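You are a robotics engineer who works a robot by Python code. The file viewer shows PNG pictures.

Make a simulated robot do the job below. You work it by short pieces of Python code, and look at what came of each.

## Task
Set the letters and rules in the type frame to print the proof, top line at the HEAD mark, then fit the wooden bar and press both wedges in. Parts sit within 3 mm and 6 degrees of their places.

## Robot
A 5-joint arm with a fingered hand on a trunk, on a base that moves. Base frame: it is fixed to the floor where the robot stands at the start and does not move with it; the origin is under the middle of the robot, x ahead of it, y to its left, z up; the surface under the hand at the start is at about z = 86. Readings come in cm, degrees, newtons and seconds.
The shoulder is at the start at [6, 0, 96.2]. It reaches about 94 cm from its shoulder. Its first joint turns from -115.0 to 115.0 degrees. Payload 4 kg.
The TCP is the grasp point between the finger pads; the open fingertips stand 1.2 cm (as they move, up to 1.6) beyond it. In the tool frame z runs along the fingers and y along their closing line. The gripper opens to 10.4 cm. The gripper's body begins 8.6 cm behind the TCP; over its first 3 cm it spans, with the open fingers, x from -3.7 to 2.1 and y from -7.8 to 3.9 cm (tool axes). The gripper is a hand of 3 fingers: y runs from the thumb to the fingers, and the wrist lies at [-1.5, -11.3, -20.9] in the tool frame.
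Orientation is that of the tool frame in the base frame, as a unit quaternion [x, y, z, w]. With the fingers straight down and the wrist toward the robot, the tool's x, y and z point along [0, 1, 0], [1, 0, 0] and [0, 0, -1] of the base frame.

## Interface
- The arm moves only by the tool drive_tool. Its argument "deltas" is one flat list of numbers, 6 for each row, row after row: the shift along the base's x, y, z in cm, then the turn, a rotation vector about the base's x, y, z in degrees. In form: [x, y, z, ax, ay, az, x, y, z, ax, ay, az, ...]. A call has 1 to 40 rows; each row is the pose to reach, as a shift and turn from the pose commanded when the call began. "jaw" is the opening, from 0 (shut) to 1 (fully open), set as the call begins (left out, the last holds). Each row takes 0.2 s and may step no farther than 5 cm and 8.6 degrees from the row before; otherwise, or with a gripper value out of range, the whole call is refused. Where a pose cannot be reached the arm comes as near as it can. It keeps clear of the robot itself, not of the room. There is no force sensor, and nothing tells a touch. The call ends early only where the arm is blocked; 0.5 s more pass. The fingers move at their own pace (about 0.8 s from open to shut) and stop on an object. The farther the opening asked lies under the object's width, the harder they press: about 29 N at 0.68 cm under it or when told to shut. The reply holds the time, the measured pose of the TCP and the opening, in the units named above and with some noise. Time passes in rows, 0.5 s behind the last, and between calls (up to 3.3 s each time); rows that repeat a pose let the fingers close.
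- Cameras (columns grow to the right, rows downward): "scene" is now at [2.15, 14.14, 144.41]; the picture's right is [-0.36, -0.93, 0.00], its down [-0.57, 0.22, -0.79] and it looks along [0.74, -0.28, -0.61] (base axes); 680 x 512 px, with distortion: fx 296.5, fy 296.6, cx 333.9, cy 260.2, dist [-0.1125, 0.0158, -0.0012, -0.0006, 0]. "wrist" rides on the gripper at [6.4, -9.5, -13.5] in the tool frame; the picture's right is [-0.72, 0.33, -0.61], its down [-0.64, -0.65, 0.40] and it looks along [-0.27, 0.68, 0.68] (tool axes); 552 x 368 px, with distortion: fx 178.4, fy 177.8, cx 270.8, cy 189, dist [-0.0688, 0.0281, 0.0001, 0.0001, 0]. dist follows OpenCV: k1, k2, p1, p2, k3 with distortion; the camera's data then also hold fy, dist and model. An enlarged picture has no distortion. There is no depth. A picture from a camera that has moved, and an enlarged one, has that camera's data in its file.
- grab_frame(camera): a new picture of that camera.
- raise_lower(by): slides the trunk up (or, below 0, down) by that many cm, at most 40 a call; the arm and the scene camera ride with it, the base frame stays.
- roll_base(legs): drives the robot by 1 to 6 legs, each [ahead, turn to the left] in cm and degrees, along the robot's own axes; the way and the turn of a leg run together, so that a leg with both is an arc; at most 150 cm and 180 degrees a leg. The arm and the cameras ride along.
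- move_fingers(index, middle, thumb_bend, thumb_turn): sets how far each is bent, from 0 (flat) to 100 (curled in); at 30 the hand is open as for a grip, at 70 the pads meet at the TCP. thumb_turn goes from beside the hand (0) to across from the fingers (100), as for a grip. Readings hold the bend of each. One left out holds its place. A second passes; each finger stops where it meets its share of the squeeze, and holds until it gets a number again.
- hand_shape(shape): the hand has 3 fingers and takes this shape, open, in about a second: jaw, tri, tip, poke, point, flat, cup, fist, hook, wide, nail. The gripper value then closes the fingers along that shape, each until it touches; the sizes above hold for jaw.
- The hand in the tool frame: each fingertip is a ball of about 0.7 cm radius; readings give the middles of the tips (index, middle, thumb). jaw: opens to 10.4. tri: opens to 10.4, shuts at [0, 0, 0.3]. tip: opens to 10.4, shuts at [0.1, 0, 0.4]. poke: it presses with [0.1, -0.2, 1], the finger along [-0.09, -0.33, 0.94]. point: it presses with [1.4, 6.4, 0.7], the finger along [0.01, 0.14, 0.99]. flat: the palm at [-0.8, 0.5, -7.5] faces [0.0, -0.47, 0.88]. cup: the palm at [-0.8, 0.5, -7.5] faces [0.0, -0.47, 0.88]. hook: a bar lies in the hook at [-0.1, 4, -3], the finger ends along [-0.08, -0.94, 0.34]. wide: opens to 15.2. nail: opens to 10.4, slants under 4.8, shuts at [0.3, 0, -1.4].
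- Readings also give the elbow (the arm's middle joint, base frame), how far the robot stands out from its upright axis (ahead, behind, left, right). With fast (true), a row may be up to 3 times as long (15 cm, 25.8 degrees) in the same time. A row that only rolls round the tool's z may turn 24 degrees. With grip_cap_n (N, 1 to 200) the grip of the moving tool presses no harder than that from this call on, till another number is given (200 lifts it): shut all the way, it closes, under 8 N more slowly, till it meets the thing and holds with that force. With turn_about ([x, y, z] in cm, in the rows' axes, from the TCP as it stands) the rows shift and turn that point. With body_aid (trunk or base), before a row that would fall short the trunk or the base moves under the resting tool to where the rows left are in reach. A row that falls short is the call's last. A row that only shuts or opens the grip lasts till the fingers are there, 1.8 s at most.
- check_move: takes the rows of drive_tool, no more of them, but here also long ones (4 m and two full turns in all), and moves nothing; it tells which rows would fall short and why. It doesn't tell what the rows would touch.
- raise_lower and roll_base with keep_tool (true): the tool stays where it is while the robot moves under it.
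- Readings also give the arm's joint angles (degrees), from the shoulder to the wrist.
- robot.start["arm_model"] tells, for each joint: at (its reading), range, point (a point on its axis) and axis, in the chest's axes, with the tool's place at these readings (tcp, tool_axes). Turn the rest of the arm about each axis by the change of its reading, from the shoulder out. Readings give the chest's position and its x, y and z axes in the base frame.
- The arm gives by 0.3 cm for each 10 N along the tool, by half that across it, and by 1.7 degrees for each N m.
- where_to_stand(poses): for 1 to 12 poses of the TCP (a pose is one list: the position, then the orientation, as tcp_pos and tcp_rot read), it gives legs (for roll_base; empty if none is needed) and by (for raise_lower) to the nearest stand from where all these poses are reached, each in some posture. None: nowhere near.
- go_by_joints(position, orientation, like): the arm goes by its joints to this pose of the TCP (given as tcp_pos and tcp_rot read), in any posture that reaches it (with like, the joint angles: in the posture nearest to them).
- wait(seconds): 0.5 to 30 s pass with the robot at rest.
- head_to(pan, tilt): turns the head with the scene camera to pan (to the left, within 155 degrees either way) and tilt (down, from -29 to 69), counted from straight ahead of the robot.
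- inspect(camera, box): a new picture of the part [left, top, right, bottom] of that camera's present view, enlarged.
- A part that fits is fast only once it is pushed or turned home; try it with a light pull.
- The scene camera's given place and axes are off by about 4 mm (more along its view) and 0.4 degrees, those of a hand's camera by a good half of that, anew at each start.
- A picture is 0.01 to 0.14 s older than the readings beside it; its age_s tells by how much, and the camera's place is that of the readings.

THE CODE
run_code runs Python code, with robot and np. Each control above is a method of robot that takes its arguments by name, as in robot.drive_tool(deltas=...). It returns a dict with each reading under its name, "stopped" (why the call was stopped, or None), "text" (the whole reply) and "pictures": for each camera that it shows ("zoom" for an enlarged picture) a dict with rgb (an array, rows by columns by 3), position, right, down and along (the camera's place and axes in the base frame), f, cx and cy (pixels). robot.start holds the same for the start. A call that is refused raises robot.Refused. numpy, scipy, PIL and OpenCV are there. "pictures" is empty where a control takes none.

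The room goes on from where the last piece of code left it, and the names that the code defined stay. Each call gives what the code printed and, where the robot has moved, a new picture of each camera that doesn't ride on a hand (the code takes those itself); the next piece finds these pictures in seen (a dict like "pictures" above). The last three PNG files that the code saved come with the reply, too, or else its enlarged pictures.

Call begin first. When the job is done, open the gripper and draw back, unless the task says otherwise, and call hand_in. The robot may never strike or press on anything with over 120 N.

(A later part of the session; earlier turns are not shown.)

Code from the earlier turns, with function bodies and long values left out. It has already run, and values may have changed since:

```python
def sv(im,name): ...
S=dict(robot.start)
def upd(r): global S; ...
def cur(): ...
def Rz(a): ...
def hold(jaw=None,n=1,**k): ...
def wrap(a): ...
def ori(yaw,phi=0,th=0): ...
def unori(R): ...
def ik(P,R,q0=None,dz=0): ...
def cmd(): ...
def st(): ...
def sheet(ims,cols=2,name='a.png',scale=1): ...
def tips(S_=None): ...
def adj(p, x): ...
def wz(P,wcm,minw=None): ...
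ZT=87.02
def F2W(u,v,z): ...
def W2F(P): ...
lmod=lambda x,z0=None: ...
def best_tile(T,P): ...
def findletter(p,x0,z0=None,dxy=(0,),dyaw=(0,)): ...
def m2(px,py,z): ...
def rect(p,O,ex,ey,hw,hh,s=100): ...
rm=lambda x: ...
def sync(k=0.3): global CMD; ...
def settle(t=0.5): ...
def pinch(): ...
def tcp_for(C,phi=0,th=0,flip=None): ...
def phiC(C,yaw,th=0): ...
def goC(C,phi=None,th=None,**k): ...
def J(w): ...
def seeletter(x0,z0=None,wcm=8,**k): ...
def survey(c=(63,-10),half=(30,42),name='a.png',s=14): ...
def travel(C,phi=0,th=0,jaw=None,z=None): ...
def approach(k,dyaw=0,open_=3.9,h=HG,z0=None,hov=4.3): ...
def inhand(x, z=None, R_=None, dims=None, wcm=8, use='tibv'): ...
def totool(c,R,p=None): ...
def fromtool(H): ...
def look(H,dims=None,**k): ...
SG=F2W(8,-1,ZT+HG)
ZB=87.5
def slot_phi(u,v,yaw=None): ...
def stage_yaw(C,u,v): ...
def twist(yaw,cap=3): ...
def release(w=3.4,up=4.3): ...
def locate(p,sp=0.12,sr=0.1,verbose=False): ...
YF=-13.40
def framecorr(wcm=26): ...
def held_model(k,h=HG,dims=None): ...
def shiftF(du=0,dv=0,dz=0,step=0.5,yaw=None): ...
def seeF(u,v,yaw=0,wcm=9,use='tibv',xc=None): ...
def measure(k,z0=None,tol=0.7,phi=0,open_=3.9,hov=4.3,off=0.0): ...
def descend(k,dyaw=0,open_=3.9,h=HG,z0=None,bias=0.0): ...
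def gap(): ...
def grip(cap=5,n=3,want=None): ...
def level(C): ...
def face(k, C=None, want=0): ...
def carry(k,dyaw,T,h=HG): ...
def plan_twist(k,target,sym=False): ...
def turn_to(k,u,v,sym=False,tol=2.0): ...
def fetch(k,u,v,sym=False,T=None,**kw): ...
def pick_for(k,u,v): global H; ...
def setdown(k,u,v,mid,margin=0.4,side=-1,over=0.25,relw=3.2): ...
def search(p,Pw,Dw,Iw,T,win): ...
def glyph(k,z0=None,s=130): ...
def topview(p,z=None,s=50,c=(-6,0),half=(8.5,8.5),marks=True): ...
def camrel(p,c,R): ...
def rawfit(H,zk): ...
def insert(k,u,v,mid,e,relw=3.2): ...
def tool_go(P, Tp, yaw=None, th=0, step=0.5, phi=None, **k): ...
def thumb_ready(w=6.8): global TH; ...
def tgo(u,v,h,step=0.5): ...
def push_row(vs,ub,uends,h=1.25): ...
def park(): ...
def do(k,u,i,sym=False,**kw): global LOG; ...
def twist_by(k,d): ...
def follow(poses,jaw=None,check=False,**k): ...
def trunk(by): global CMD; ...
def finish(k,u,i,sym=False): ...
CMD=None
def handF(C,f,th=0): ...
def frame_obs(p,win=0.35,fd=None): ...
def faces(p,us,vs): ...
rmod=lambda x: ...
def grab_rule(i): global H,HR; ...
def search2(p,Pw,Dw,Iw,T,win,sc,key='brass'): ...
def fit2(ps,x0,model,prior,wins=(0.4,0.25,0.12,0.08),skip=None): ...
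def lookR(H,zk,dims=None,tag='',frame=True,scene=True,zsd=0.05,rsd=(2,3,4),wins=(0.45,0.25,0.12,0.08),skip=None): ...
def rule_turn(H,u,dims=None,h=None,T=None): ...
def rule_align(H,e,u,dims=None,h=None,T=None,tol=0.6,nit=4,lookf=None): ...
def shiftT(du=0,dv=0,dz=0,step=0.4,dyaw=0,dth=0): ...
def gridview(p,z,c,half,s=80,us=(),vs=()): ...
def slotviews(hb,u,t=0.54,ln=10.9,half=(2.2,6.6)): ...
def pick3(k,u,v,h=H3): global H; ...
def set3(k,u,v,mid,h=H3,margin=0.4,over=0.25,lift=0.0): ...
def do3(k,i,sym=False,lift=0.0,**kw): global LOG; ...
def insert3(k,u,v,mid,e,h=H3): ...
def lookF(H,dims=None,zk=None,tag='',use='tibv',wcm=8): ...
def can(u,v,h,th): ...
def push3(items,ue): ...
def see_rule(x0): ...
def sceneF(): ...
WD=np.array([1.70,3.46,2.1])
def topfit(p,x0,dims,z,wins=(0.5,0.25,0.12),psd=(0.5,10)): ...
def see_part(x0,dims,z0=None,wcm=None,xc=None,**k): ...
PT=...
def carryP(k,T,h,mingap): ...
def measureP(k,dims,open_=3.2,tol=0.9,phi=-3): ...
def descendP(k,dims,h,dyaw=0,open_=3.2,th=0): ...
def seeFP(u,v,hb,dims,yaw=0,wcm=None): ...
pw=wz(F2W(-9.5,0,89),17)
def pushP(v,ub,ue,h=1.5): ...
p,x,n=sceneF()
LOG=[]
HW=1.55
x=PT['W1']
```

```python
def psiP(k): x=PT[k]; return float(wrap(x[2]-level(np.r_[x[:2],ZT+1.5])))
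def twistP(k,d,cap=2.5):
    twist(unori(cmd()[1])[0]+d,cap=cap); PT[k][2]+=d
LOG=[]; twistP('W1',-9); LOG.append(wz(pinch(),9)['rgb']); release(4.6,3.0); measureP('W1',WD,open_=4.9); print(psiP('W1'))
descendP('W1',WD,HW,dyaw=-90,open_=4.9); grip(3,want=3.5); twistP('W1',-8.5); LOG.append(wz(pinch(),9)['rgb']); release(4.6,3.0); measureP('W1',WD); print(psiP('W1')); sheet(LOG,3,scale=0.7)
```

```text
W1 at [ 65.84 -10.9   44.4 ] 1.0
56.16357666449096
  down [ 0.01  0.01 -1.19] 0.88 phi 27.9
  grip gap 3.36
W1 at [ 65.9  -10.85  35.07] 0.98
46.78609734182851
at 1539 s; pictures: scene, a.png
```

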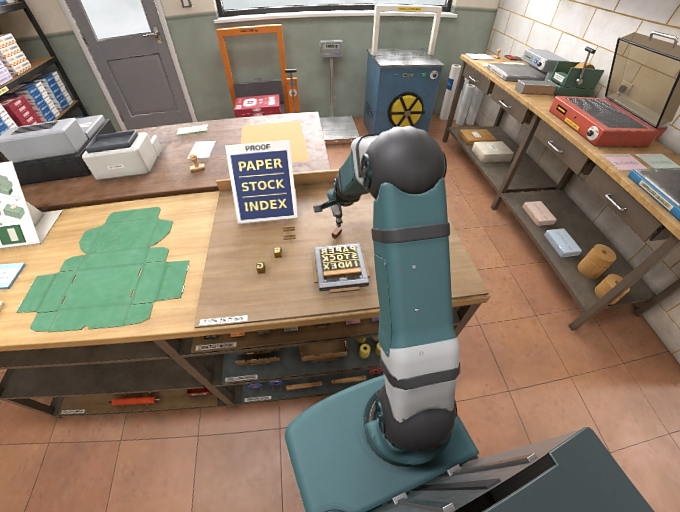

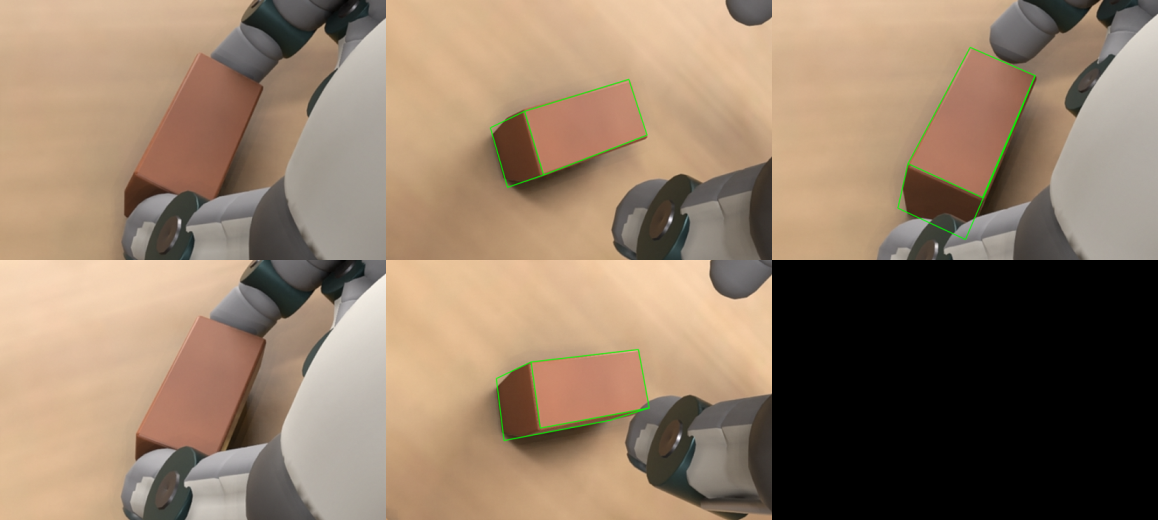

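```python
UW=-11.23; VW=2.98
def wedge_to(k,v):
    for it in range(4):
        d=float(wrap(stage_yaw(np.r_[PT[k][:2],ZT+HW],UW,v)-PT[k][2])); print(' to turn',round(d,1))
        if abs(d)<1.5: return
        ps=psiP(k); descendP(k,WD,HW,dyaw=float(np.clip(ps,-42,42)-ps)); grip(3,want=1.75); twistP(k,d,3); release(3.0,3.0); measureP(k,WD)
def wedge_hover(k,v,h=1.62):
    descendP(k,WD,h); grip(5,want=1.75); goC(pinch()+[0,0,1.6],step=0.6); settle()
    x,q,im=see_part(PT[k],WD,z0=ZT+1.6); print('lifted',x-PT[k],q,gap()); LOG.append(im)
    f=slot_phi(UW,v); travel(F2W(UW+0.2,v,0),f); goC(F2W(UW+0.2,v,ZB+h+2.4),step=1); settle(); sync()
    r,q,im=seeFP(UW,v,2.4,WD); LOG.append(im); return r
LOG=[]; wedge_to('W1',VW); r=wedge_hover('W1',VW); sheet(LOG[-4:],2,scale=0.9)
```

```text
to turn -54.0
Traceback (most recent call last):
  File "code89", line 14, in descendP
    x2,q,im=see_part(x,dims); LOG.append(im); print('  down',x2-x,round(q,2),'phi',round(f,1))
            ~~~~~~~~^^^^^^^^
  File "code88", line 25, in see_part
    x,q=topfit(p,x0,dims,z,**k); return x,q,drawbox(p,np.r_[x[:2],z],Rz(x[2]),dims)
        ~~~~~~^^^^^^^^^^^^^^^^^
  File "code88", line 12, in topfit
    cin=np.median(samp(im,proj(p,W(x,U*[0.4,0.8,0]))[samp(im,proj(p,W(x,U*[0.4,0.8,0])))@[1,0,-1]>35]),0)
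                  ~~~~^^^^^^^^^^^^^^^^^^^^^^^^^^^^^^^^^^^^^^^^^^^^^^^^^^^^^^^^^^^^^^^^^^^^^^^^^^^^^^^^
  File "code14", line 10, in samp
    o=cv2.remap(im,u[...,0],u[...,1],cv2.INTER_LINEAR,borderMode=cv2.BORDER_REPLICATE)
cv2.error: OpenCV(4.12.0) /io/opencv/modules/imgproc/src/imgwarp.cpp:1703: error: (-215:Assertion failed) !_map1.empty() in function 'remap'
at 1543 s; pictures: scene, 2358_zoom.png
```

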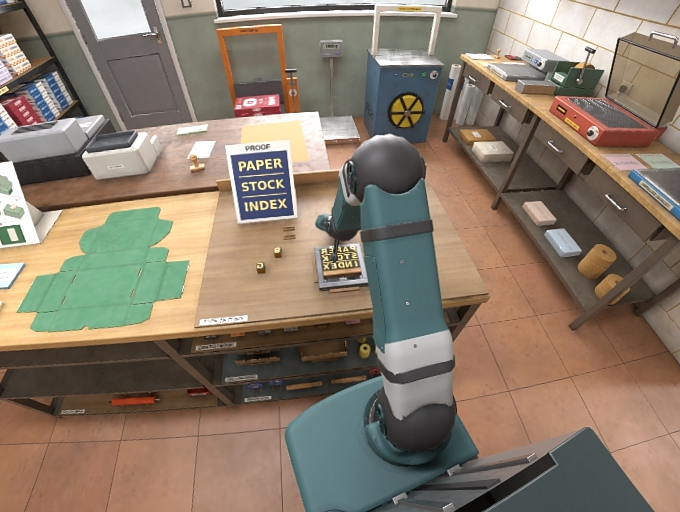

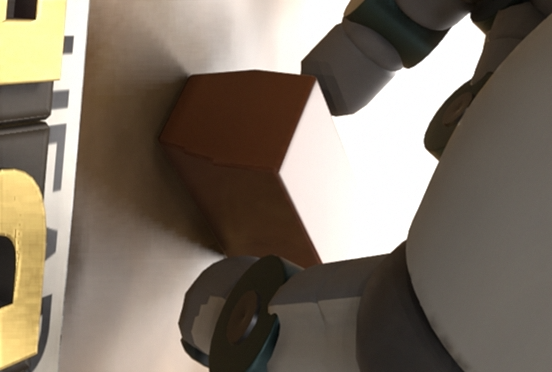

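```python
def descendP(k,dims,h,dyaw=0,open_=3.2,th=0):
    x=PT[k]; C=np.r_[x[:2],ZT+h]; f=phiC(C,x[2]+dyaw,th); goC(C+[0,0,3.3],f,th,jaw=J(open_),astep=6); goC(C+[0,0,1.5],step=1); goC(C,step=0.6)
    if f<-28: LOG.append(wz(C,9)['rgb']); return
    x2,q,im=see_part(x,dims); LOG.append(im); print('  down',x2-x,round(q,2),'phi',round(f,1))
    if q<0.2 or np.linalg.norm(x2[:2]-x[:2])>0.5: sheet(LOG[-2:]); raise RuntimeError('moved')
LOG=[]; grip(3,want=1.75); twistP('W1',-54,3); release(3.0,3.0); measureP('W1',WD)
wedge_to('W1',VW); r=wedge_hover('W1',VW); sheet(LOG[-4:],2,scale=0.9)
```

```text
grip gap 1.54
W1 at [ 65.68 -10.86 -19.19] 0.83
 to turn 0.2
  down [-0.    0.04  0.65] 0.72 phi 5.2
  grip gap 1.46
lifted [0.06 0.18 0.2 ] 0.4666666666666667 1.4600000000000004
  part uv,yaw [-11.04   3.19  -3.96] 0.52 cam [ 0.02  0.21 -0.01] [22, 0, 0, 7] pinch [-11.02   3.02  91.52]
at 1565 s; pictures: scene, a.png
```

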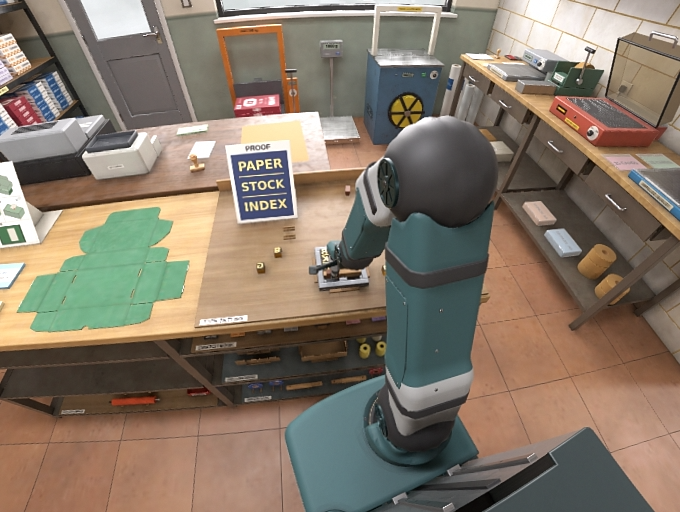

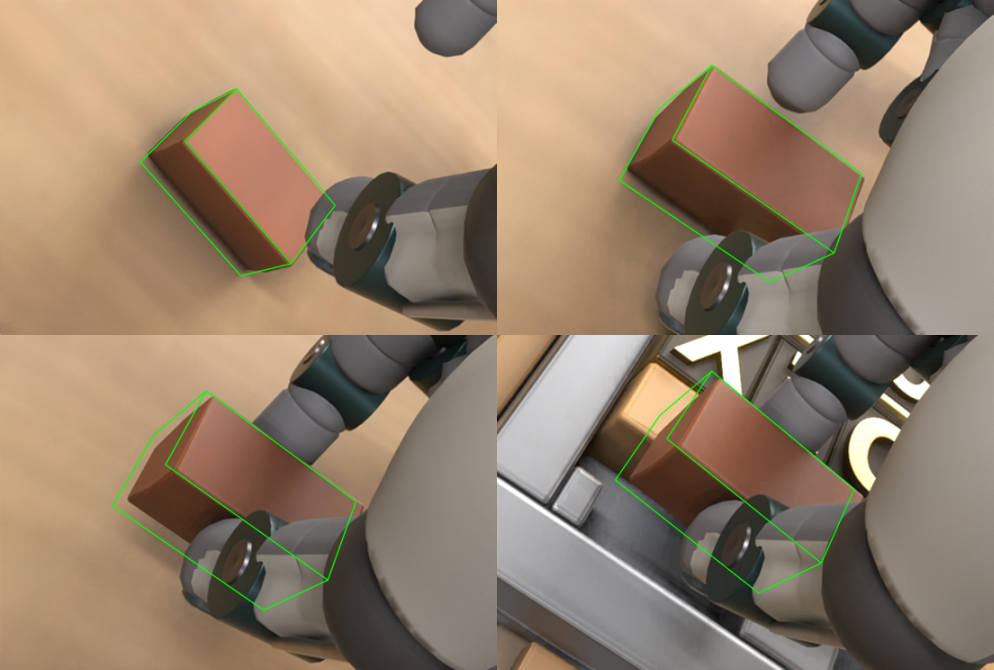

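```python
def pocketviews(hb,v,name='a.png'):
    xc,n,_=framecorr(); pw=adj(wz(F2W(UW,v,ZB+hb+0.8),9),xc); ps,x,n2=sceneF(); o=[]
    for p in (pw,ps):
        o.append(gridview(p,ZB+hb+2.1,(UW,v),(2,2.6),s=90,us=(UW-.875,UW+.875),vs=(v-1.75,v+1.75)))
        o.append(gridview(p,ZB+hb,(UW,v),(2,2.6),s=90,us=(UW-.625,UW+.625),vs=(v-1.75,v+1.75)))
        o.append(gridview(p,88.76,(UW,v),(2,2.6),s=90,us=(-12.27,-11.2),vs=(v-1.875,v+1.875)))
    sheet(o,3,name); print(xc,n,W2F(pw['position']))
pocketviews(2.4,VW)
```

```text
[ 0.02  0.22 -0.01 -0.02  0.01 -0.02] [23, 0, 0, 7] [-20.34   7.91 105.29]
at 1565 s; pictures: a.png
```

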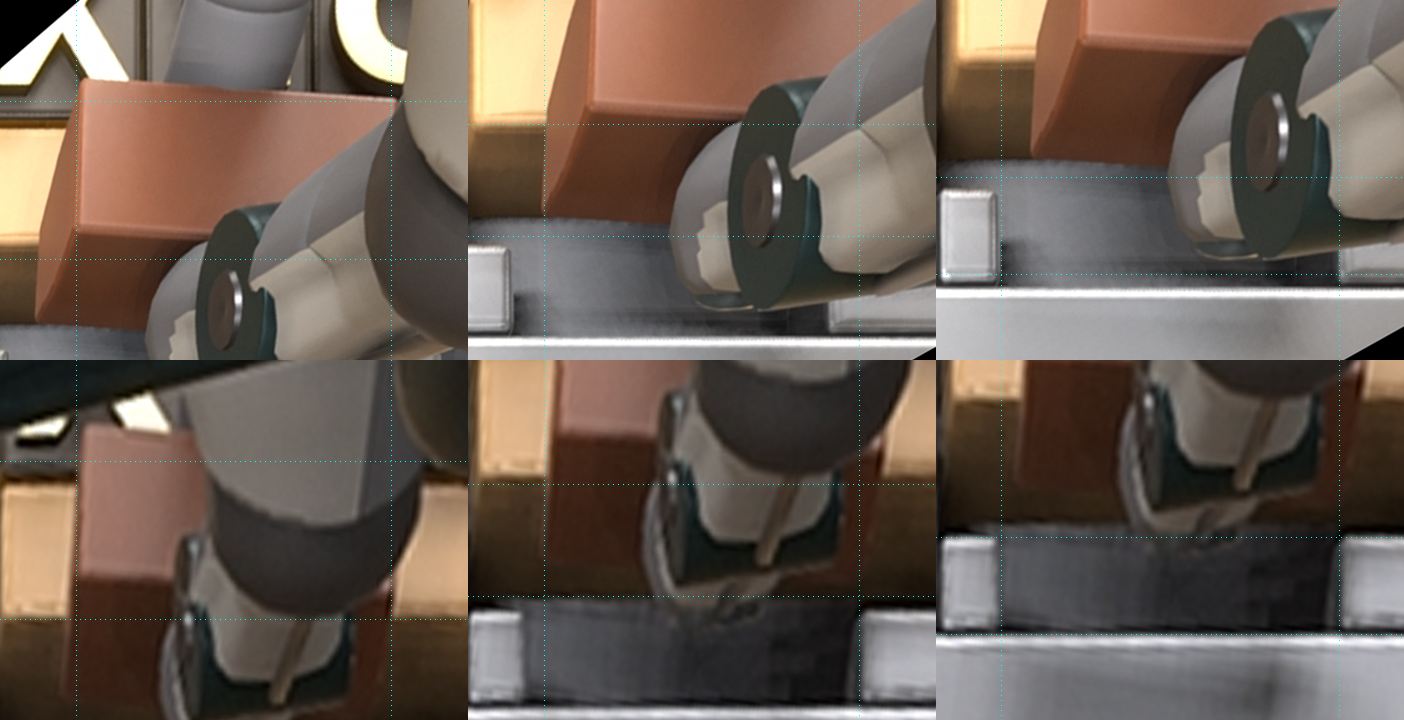

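```python
HWH=1.62
shiftT(du=-0.27,dv=0.06,dz=-0.1,dyaw=2.6); shiftT(dz=ZB+HWH+1.5-pinch()[2],step=0.3); settle()
def framecorr(wcm=26):
    p=wz(F2W(-4,0,88.5),wcm); x,n=locate(p,sp=0.07,sr=0.05); return x,n,p
pocketviews(1.5,VW); print([W2F(t) for t in tips()],gap())
```

```text
[ 0.1   0.07 -0.02 -0.01  0.01 -0.01] [21, 0, 0, 7] [-20.83   7.93 104.26]
[array([-9.78,  3.06, 90.7 ]), array([-11.52,   1.64,  96.67]), array([-12.58,   2.94,  90.8 ])] 1.4
at 1567 s; pictures: scene, a.png
```

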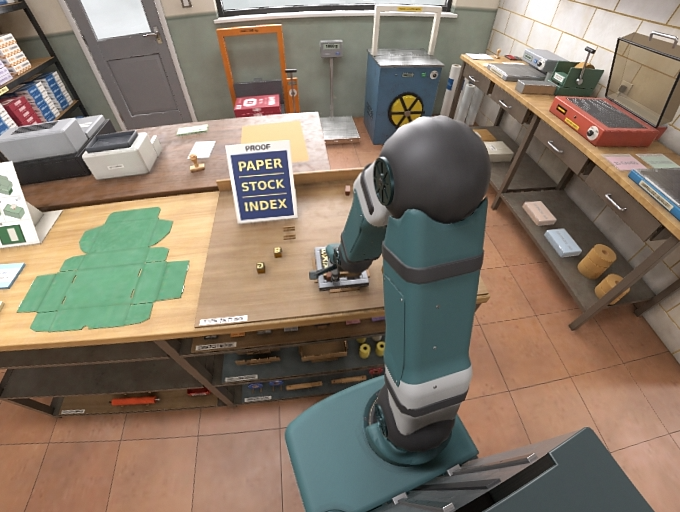

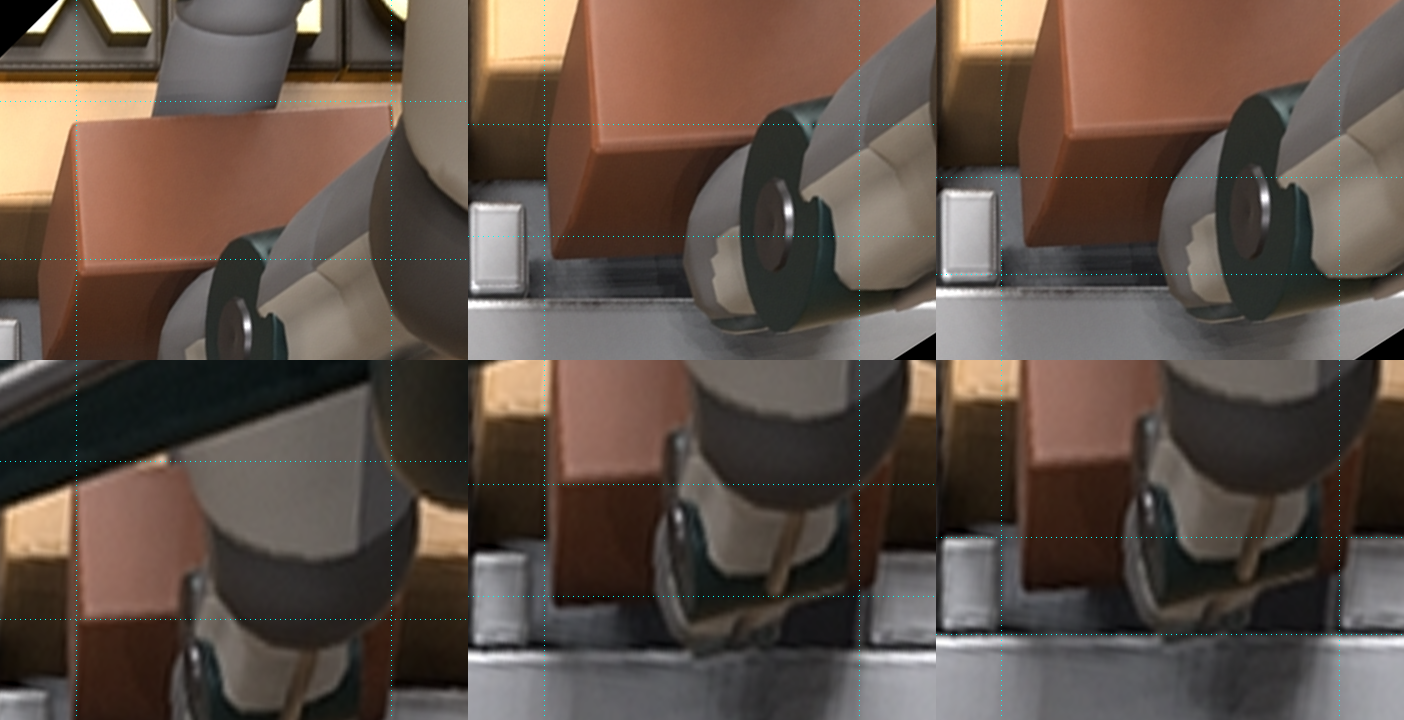

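```python
shiftT(dv=0.08,dyaw=-1.2); settle(); pocketviews(1.5,VW,'b.png')
shiftT(dz=ZB+HWH+1.0-pinch()[2],step=0.2); settle(); pocketviews(1.0,VW); print([W2F(t) for t in tips()],gap())
```

```text
[ 0.12  0.05 -0.01 -0.01  0.01 -0.01] [22, 0, 0, 6] [-20.69   7.94 104.27]
[ 0.09  0.16 -0.01 -0.01  0.01 -0.  ] [22, 0, 0, 6] [-20.73   7.93 103.83]
[array([-9.75,  3.07, 90.34]), array([-11.56,   1.59,  96.28]), array([-12.68,   2.94,  90.42])] 1.5299999999999998
at 1570 s; pictures: scene, b.png, a.png
```

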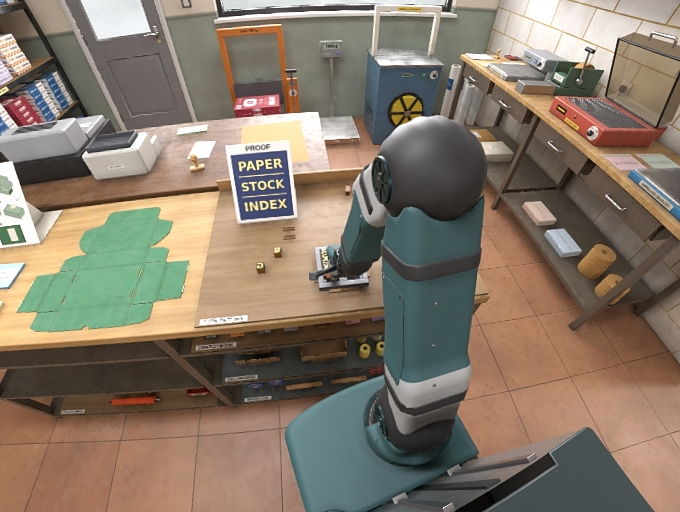

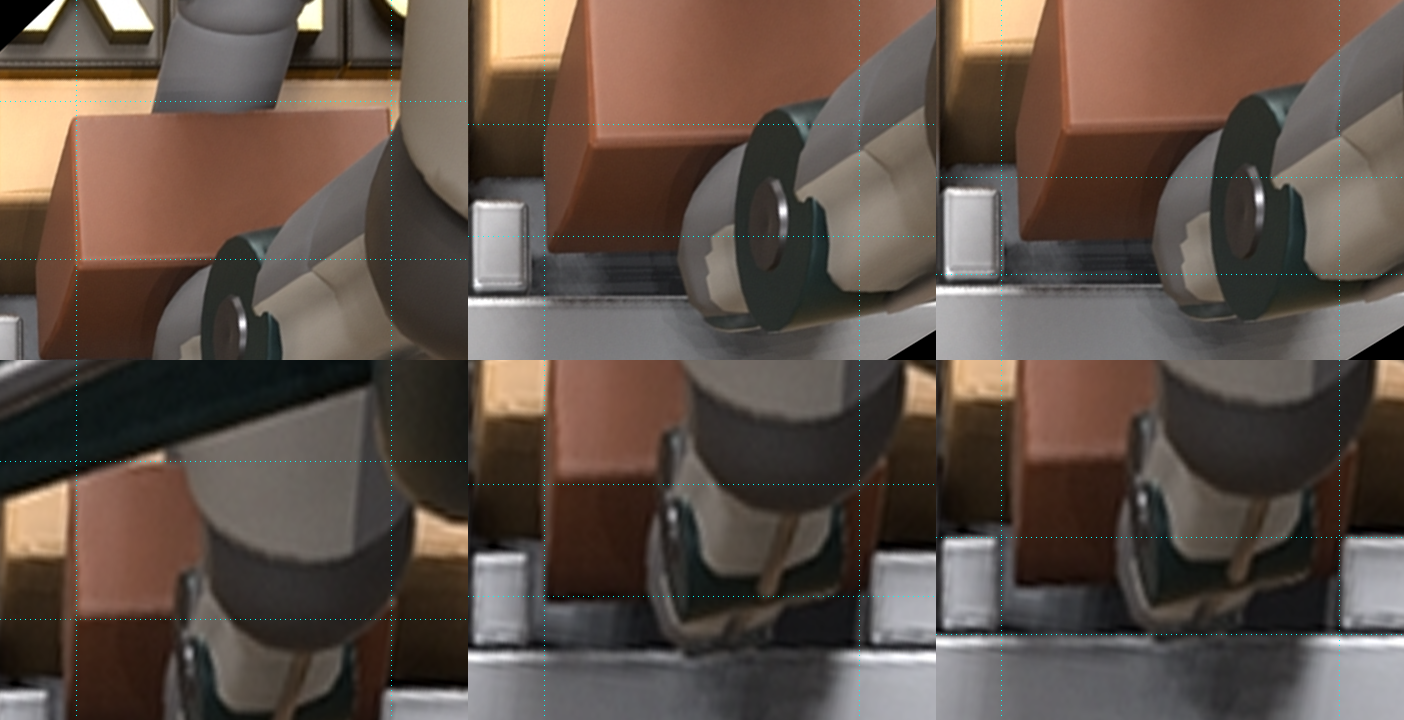

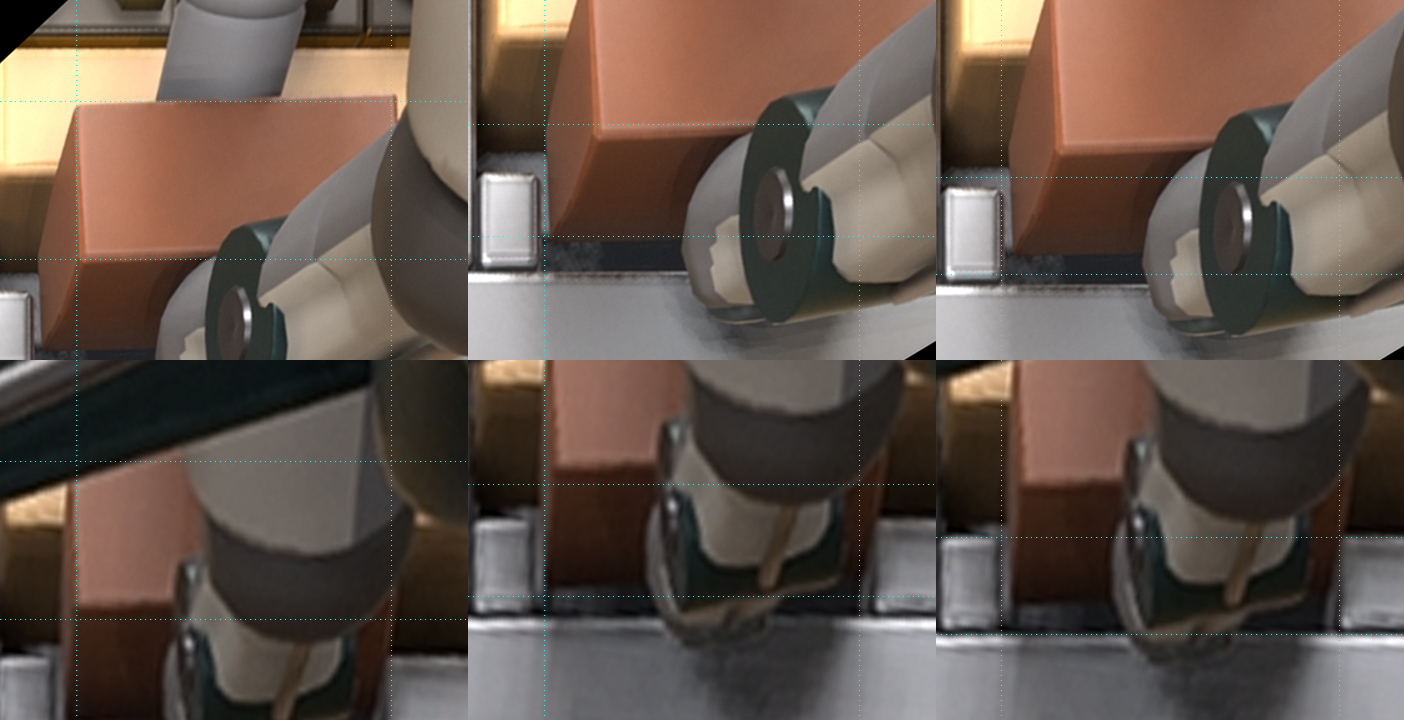

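```python
shiftT(dz=-0.15,step=0.15); hold(J(2.5),4,grip_cap_n=10); settle(); goC(pinch()+[0,0,3.0],step=0.6); settle()
def height_views(v):
    o=[]
    for P,f in ((F2W(-3,v-7,96),0),(F2W(-9,v+1,96),-15)):
        travel(P,f,0,z=P[2]); settle(); sync(); xc,n,_=framecorr(); o.append(adj(wz(F2W(UW,v,89),10),xc)); print(W2F(o[-1]['position']))
    return o
hv=height_views(VW); park(); p,x,n=sceneF()
sheet(hv+[gridview(hv[0],ZB+2.1,(UW,VW),(2,3),s=90,us=(UW-.875,UW+.875),vs=(VW-1.75,VW+1.75)),gridview(p,ZB+2.1,(UW,VW),(2,3),s=90,us=(UW-.875,UW+.875),vs=(VW-1.75,VW+1.75))],2)
```

```text
[-12.04   2.36 109.22]
[-21.85   7.55 107.19]
at 1584 s; pictures: scene, a.png
```

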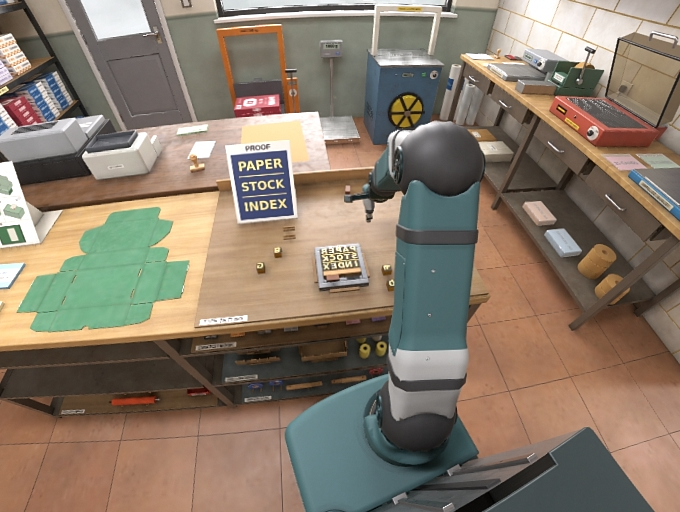

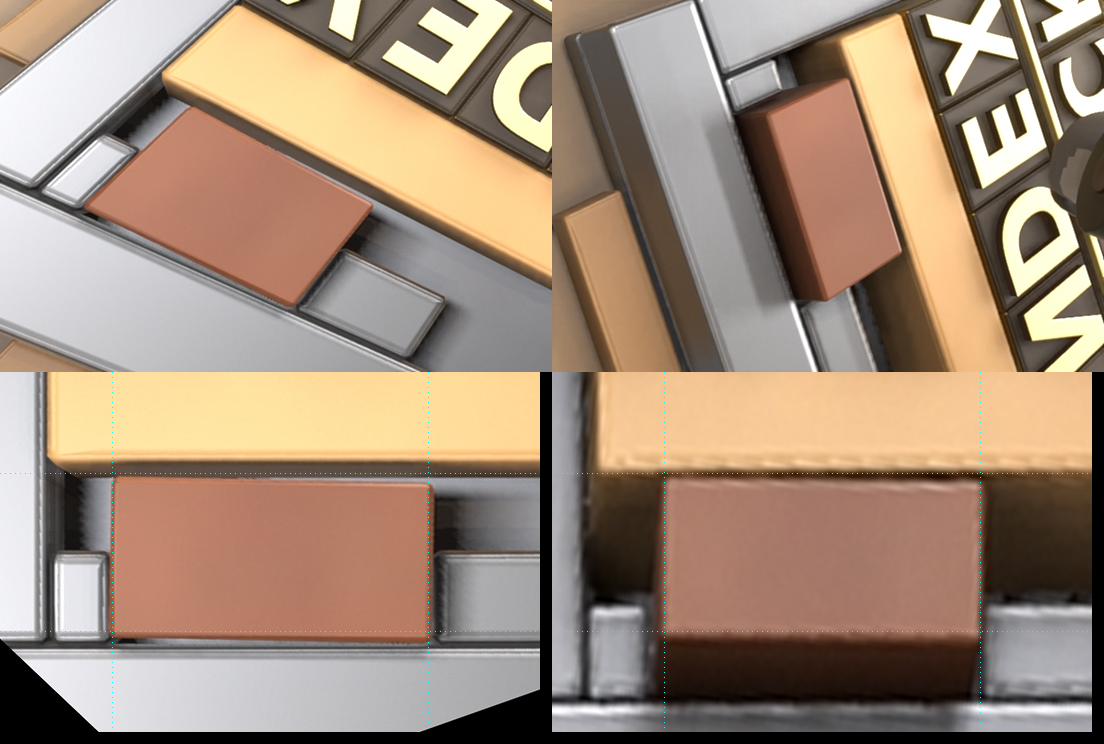

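```python
upd(robot.hand_shape(shape='poke')); print(S['fingertips'],S['bend'])
PK=np.array([0.1,-0.2,1.0])
def pgo(u,v,z,step=0.5,th=-12): return tool_go(F2W(u,v,z),PK,th=th,phi=0,step=step)
def press(u,v,depths,top=ZB+2.12):
    pgo(u,v,top+4,step=2); settle(); sync(0.5); pgo(u,v,top+0.6,step=1); settle(); e0=cur()[0]-CMD[0]; print('free',e0,[W2F(t) for t in tips()[:1]])
    LOG.append(wz(F2W(u,v,top),9)['rgb'])
    for d in depths:
        pgo(u,v,top-d,step=0.15); settle(); e=cur()[0]-CMD[0]-e0; print(d,'give',Rz(YF).inv().apply(e),'tip',W2F(tips()[0]),S['fingertips'][0],S['bend'][0])
    LOG.append(wz(F2W(u,v,top),9)['rgb'])
LOG=[]; press(-11.27,2.97,[0,0.25,0.5,0.75]); sheet(LOG)
```

```text
[[0.19, 0.62, 0.46], [-0.82, -0.26, -4.19], [1.04, 0.17, -3.94]] [67.0, 90.0, 100.0, 93.0]
Traceback (most recent call last):
  File "code102", line 3, in pgo
    def pgo(u,v,z,step=0.5,th=-12): return tool_go(F2W(u,v,z),PK,th=th,phi=0,step=step)
                                           ~~~~~~~^^^^^^^^^^^^^^^^^^^^^^^^^^^^^^^^^^^^^
  File "code49", line 8, in tool_go
    return go(Q,f,th,step=step,**k)
  File "code7", line 72, in go
    return follow(path(P,phi,th,step,astep,polar),jaw,**k)
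  File "code53", line 6, in follow
    if err>0.3 or not ok or q[3]<21: raise RuntimeError(f'reach {P} {q} {err}')
                                     ^^^^^^^^^^^^^^^^^^^^^^^^^^^^^^^^^^^^^^^^^^
RuntimeError: reach [48.08 -2.92 94.64] [  5.98   9.99   0.   147.23   0.   -26.22  -0.01] 2.9473089479632536e-05
at 1586 s; pictures: scene
```

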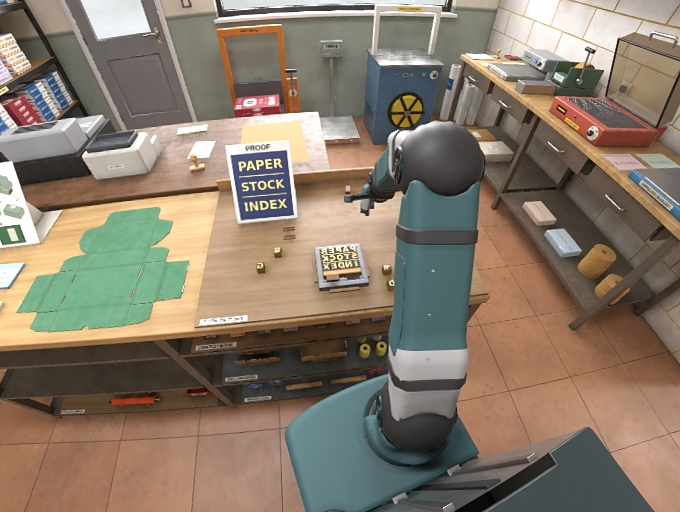

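```python
settle(1); print(S['fingertips'],S['bend']); PK=np.array(S['fingertips'][0])
def pgo(u,v,z,step=0.5,th=-5): return tool_go(F2W(u,v,z+0.7),PK,th=th,phi=0,step=step)
LOG=[]; press(-11.27,2.97,[0,0.25,0.5,0.75]); sheet(LOG)
```

```text
[[0.22, 0.13, 0.3], [-0.95, -0.32, -4.7], [0.63, -0.31, -4.03]] [71.0, 93.0, 100.0, 100.0]
free [-0.05  0.05  0.03] [array([-11.33,   3.01,  90.95])]
0 give [ 0.05 -0.04  0.08] tip [-11.43   2.96  90.35] [0.23, -0.03, 0.37] 71.0
0.25 give [ 0.03 -0.03  0.31] tip [-11.3    2.94  90.33] [0.19, 0.12, 0.38] 71.0
0.5 give [0.11 0.04 0.54] tip [-11.42   2.99  90.42] [0.19, -0.07, 0.25] 71.0
0.75 give [0.2  0.05 0.77] tip [-11.22   3.06  90.31] [0.24, 0.03, 0.35] 71.0
at 1597 s; pictures: scene, a.png
```

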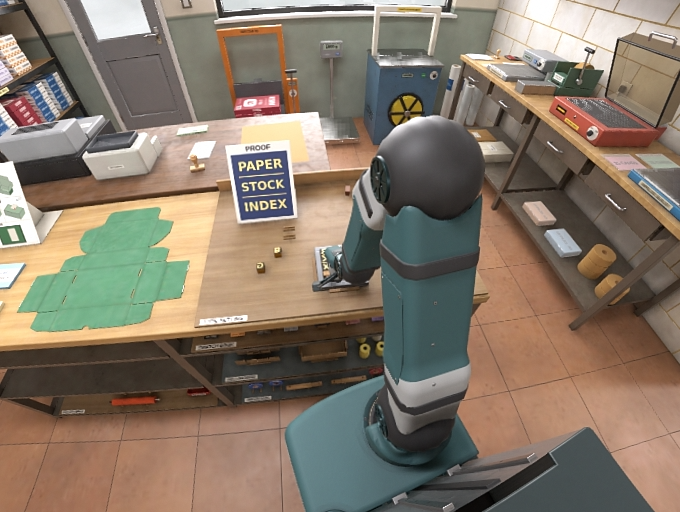

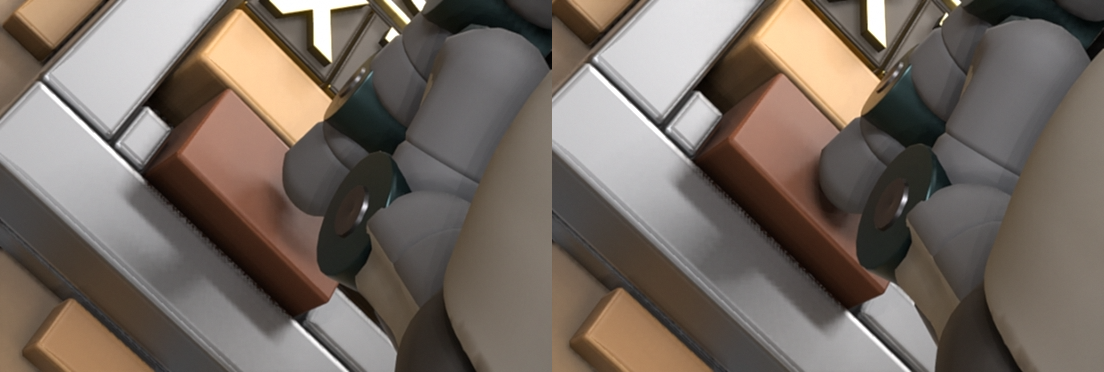

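```python
pgo(-11.27,2.97,ZB+2.12+0.5,step=0.3); pgo(-11.27,2.97,ZB+7,step=1.5)
def wedge_top(v):
    P=F2W(-3,v-7,96); travel(P,0,0,z=P[2]); settle(); sync(); xc,n,_=framecorr(); p=adj(wz(F2W(UW,v,89),10),xc)
    Q=F2W(UW,v,0); x,q=topfit(p,np.array([Q[0],Q[1],YF]),np.array([1.76,3.5,2.1]),ZB+2.08,wins=(0.3,0.15,0.1)); print('wedge',W2F([*x[:2],0])[:2],round(x[2]-YF,2),q)
    return gridview(p,ZB+2.1,(UW,v),(2,3),s=90,us=(UW-.875,UW+.875),vs=(v-1.75,v+1.75))
upd(robot.hand_shape(shape='tip')); hold(J(2.5),4)
g0=gridview(hv[0],ZB+2.1,(UW,VW),(2,3),s=90,us=(UW-.875,UW+.875),vs=(VW-1.75,VW+1.75)); g1=wedge_top(VW); sheet([g0,g1])
```

```text
wedge [-11.32   2.98] -0.82 1.0
at 1606 s; pictures: scene, a.png
```

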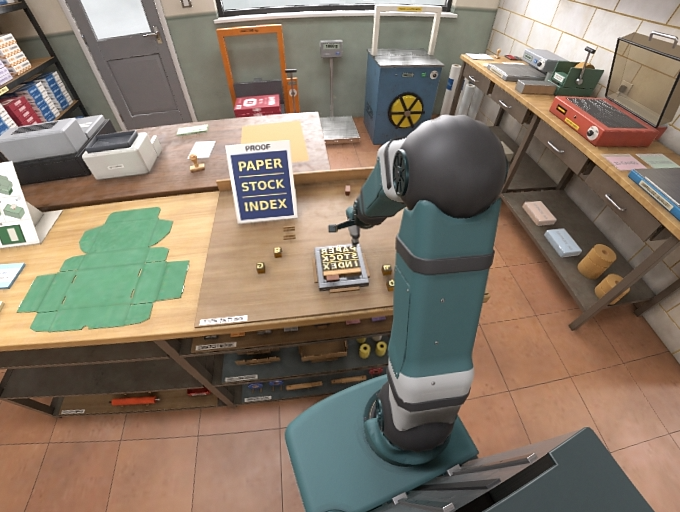

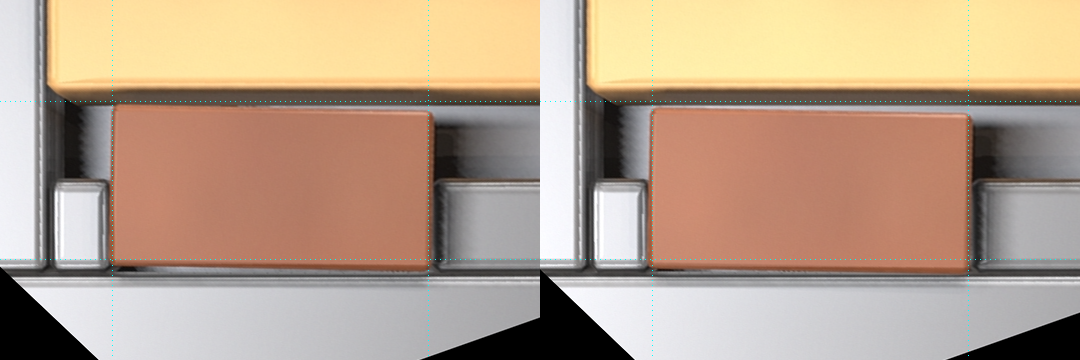

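```python
travel(F2W(-8,3,0)); thumb_ready(); TT=-8
tgo(-13.2,VW,5,step=1.5); settle(); sync(); tgo(-13.2,VW,2.05,step=0.6); settle(); e0=cur()[0]-CMD[0]; o=[]
def shot():
    xc,n,_=framecorr(); p=adj(wz(F2W(UW,VW+0.5,89),8),xc); o.append(gridview(p,ZB+2.1,(UW,VW+1),(2,2.2),s=100,us=(UW-.875,UW+.875),vs=(VW+1.75,)))
shot()
for u in (-12.8,-12.6):
    tgo(u,VW,2.05,step=0.1); settle(); print(u,Rz(YF).inv().apply(cur()[0]-CMD[0]-e0),W2F(tips()[2])); shot()
tgo(-13.2,VW,2.05,step=0.2); settle(); shot(); tgo(-13.2,VW,5,step=1); hold(J(2.5),3); g2=wedge_top(VW); sheet(o,4); sheet([g1,g2],2,'b.png')
```

```text
thumb [ 0.   -4.26  0.28]
-12.8 [-0.25  0.07  0.08] [-13.08   3.08  89.8 ]
-12.6 [-0.26 -0.02 -0.04] [-12.88   2.99  89.68]
wedge [-11.32   2.99] -0.75 1.0
at 1622 s; pictures: scene, a.png, b.png
```

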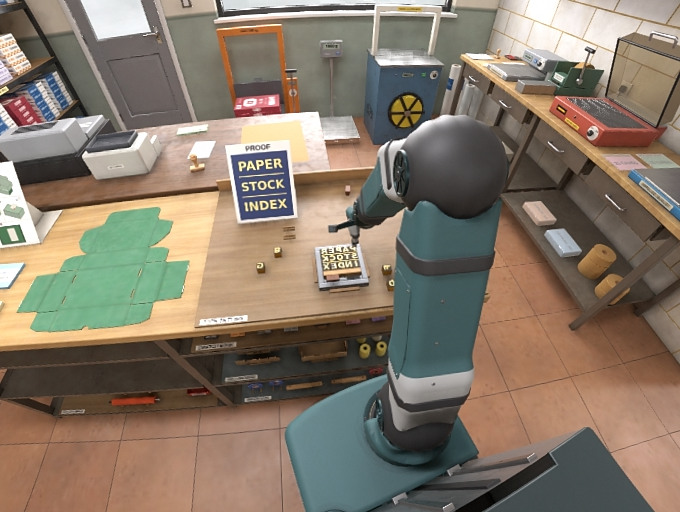

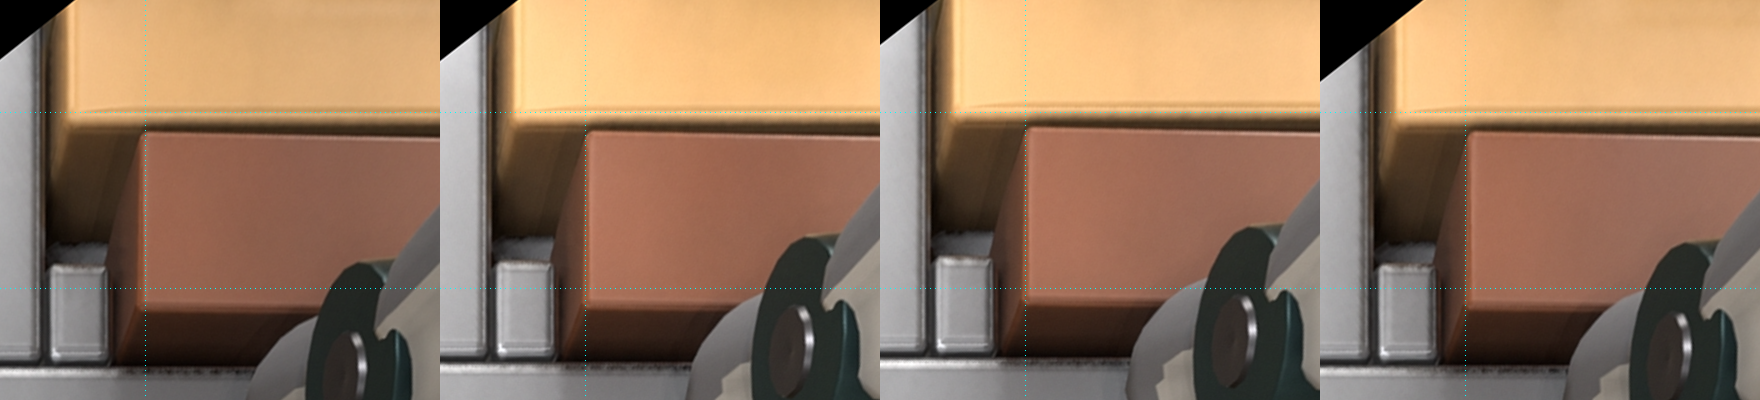

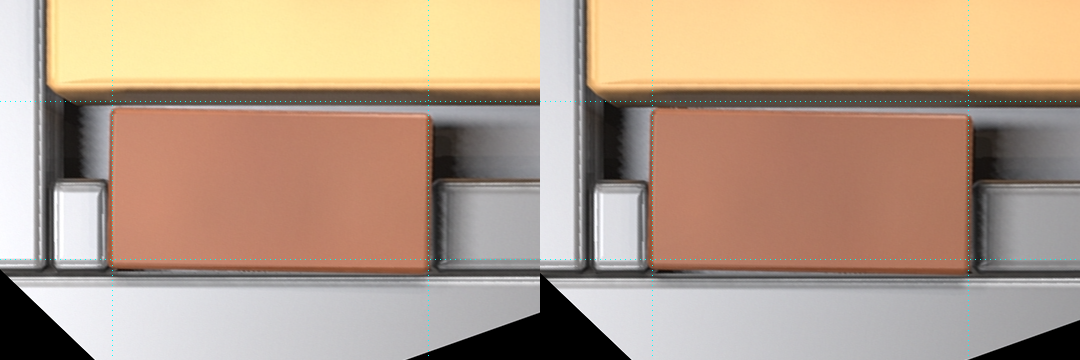

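```python
travel(F2W(-8,3,0)); thumb_ready()
tgo(-13.2,VW,5,step=1.5); settle(); sync(); tgo(-13.2,VW,2.15,step=0.6); settle(); e0=cur()[0]-CMD[0]; o=[]; shot(); print(W2F(tips()[2]))
for u in (-12.7,-12.5,-12.3):
    tgo(u,VW,2.15,step=0.1); settle(); print(u,Rz(YF).inv().apply(cur()[0]-CMD[0]-e0),W2F(tips()[2]),S['fingertips'][2]); shot()
tgo(-13.2,VW,2.15,step=0.2); settle(); tgo(-13.2,VW,5,step=1); hold(J(2.5),3); g2=wedge_top(VW); sheet(o,4); sheet([g1,g2],2,'b.png')
```

```text
thumb [ 0.   -4.15  0.31]
[-13.25   2.84  89.76]
-12.7 [-0.11  0.22  0.02] [-12.85   3.05  89.76] [-0.02, -4.28, 0.28]
-12.5 [-0.22  0.08 -0.01] [-12.78   2.96  89.74] [0.02, -4.3, 0.28]
-12.3 [-0.16  0.22 -0.07] [-12.47   3.18  89.72] [0.12, -4.24, 0.28]
wedge [-11.34   3.03] 0.14 1.0
at 1641 s; pictures: scene, a.png, b.png
```

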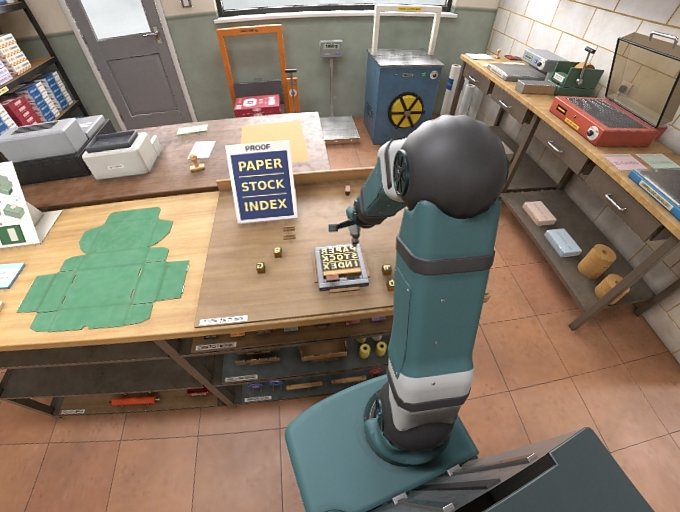

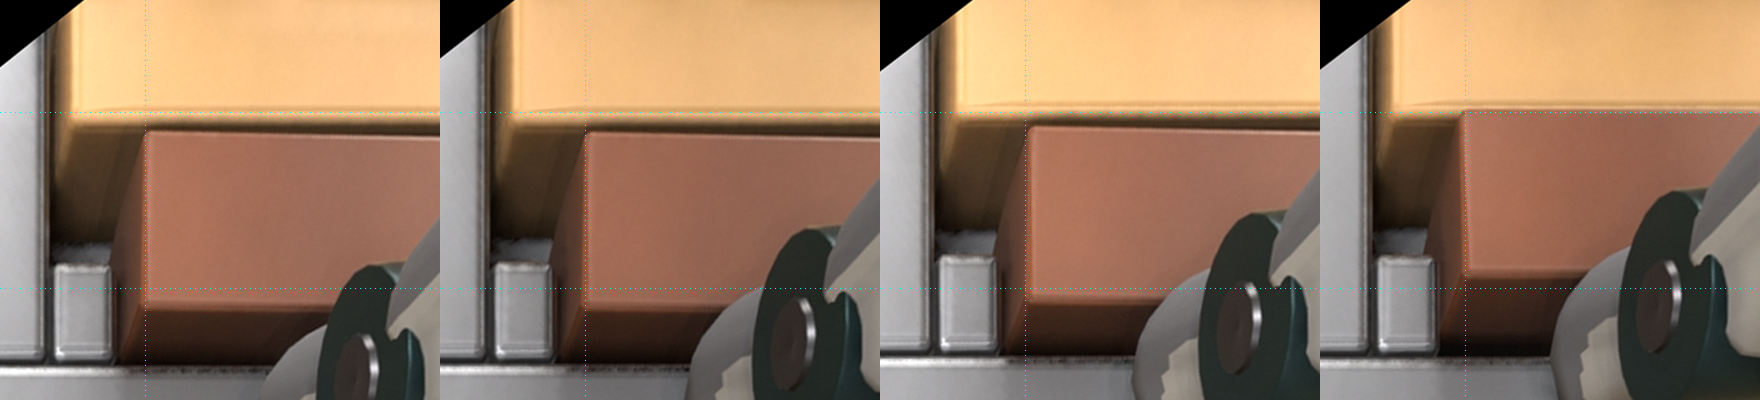

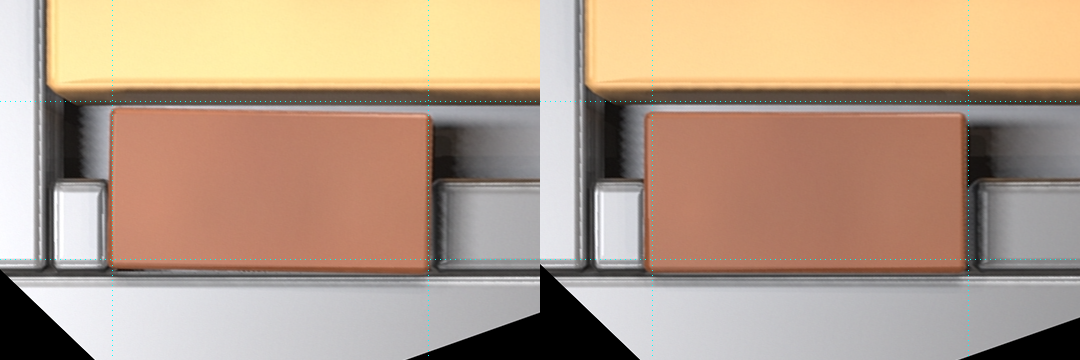

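```python
TT=-18
upd(robot.hand_shape(shape='poke')); settle(1); settle(1); print(S['fingertips'][0]); PK=np.array([0.2,0.05,0.34])
LOG=[]; press(-11.33,3.02,[0,0.5,0.9,1.2,1.4]); settle(1.5); print(cur()[0]-CMD[0])
pgo(-11.33,3.02,ZB+2.12+0.5,step=0.3); pgo(-11.33,3.02,ZB+7,step=1.5)
upd(robot.hand_shape(shape='tip')); hold(J(2.5),4); g3=wedge_top(VW); sheet([g2,g3]+LOG,2)
```

```text
[0.19, 0.05, 0.29]
free [-0.2   0.07 -0.09] [array([-11.54,   3.03,  90.88])]
0 give [0.31 0.06 0.06] tip [-11.32   3.07  90.33] [0.18, -0.05, 0.29] 71.0
0.5 give [0.31 0.04 0.59] tip [-11.24   3.06  90.36] [0.18, 0.04, 0.3] 71.0
0.9 give [0.34 0.03 0.95] tip [-11.38   3.06  90.35] [0.21, -0.13, 0.25] 71.0
1.2 give [0.37 0.11 1.29] tip [-11.16   3.17  90.47] [0.22, 0.06, 0.19] 72.0
1.4 give [0.39 0.11 1.47] tip [-11.17   3.1   90.45] [0.15, 0.03, 0.18] 72.0
[0.38 0.04 1.33]
wedge [-11.32   2.98] 0.16 1.0
at 1666 s; pictures: scene, a.png
```

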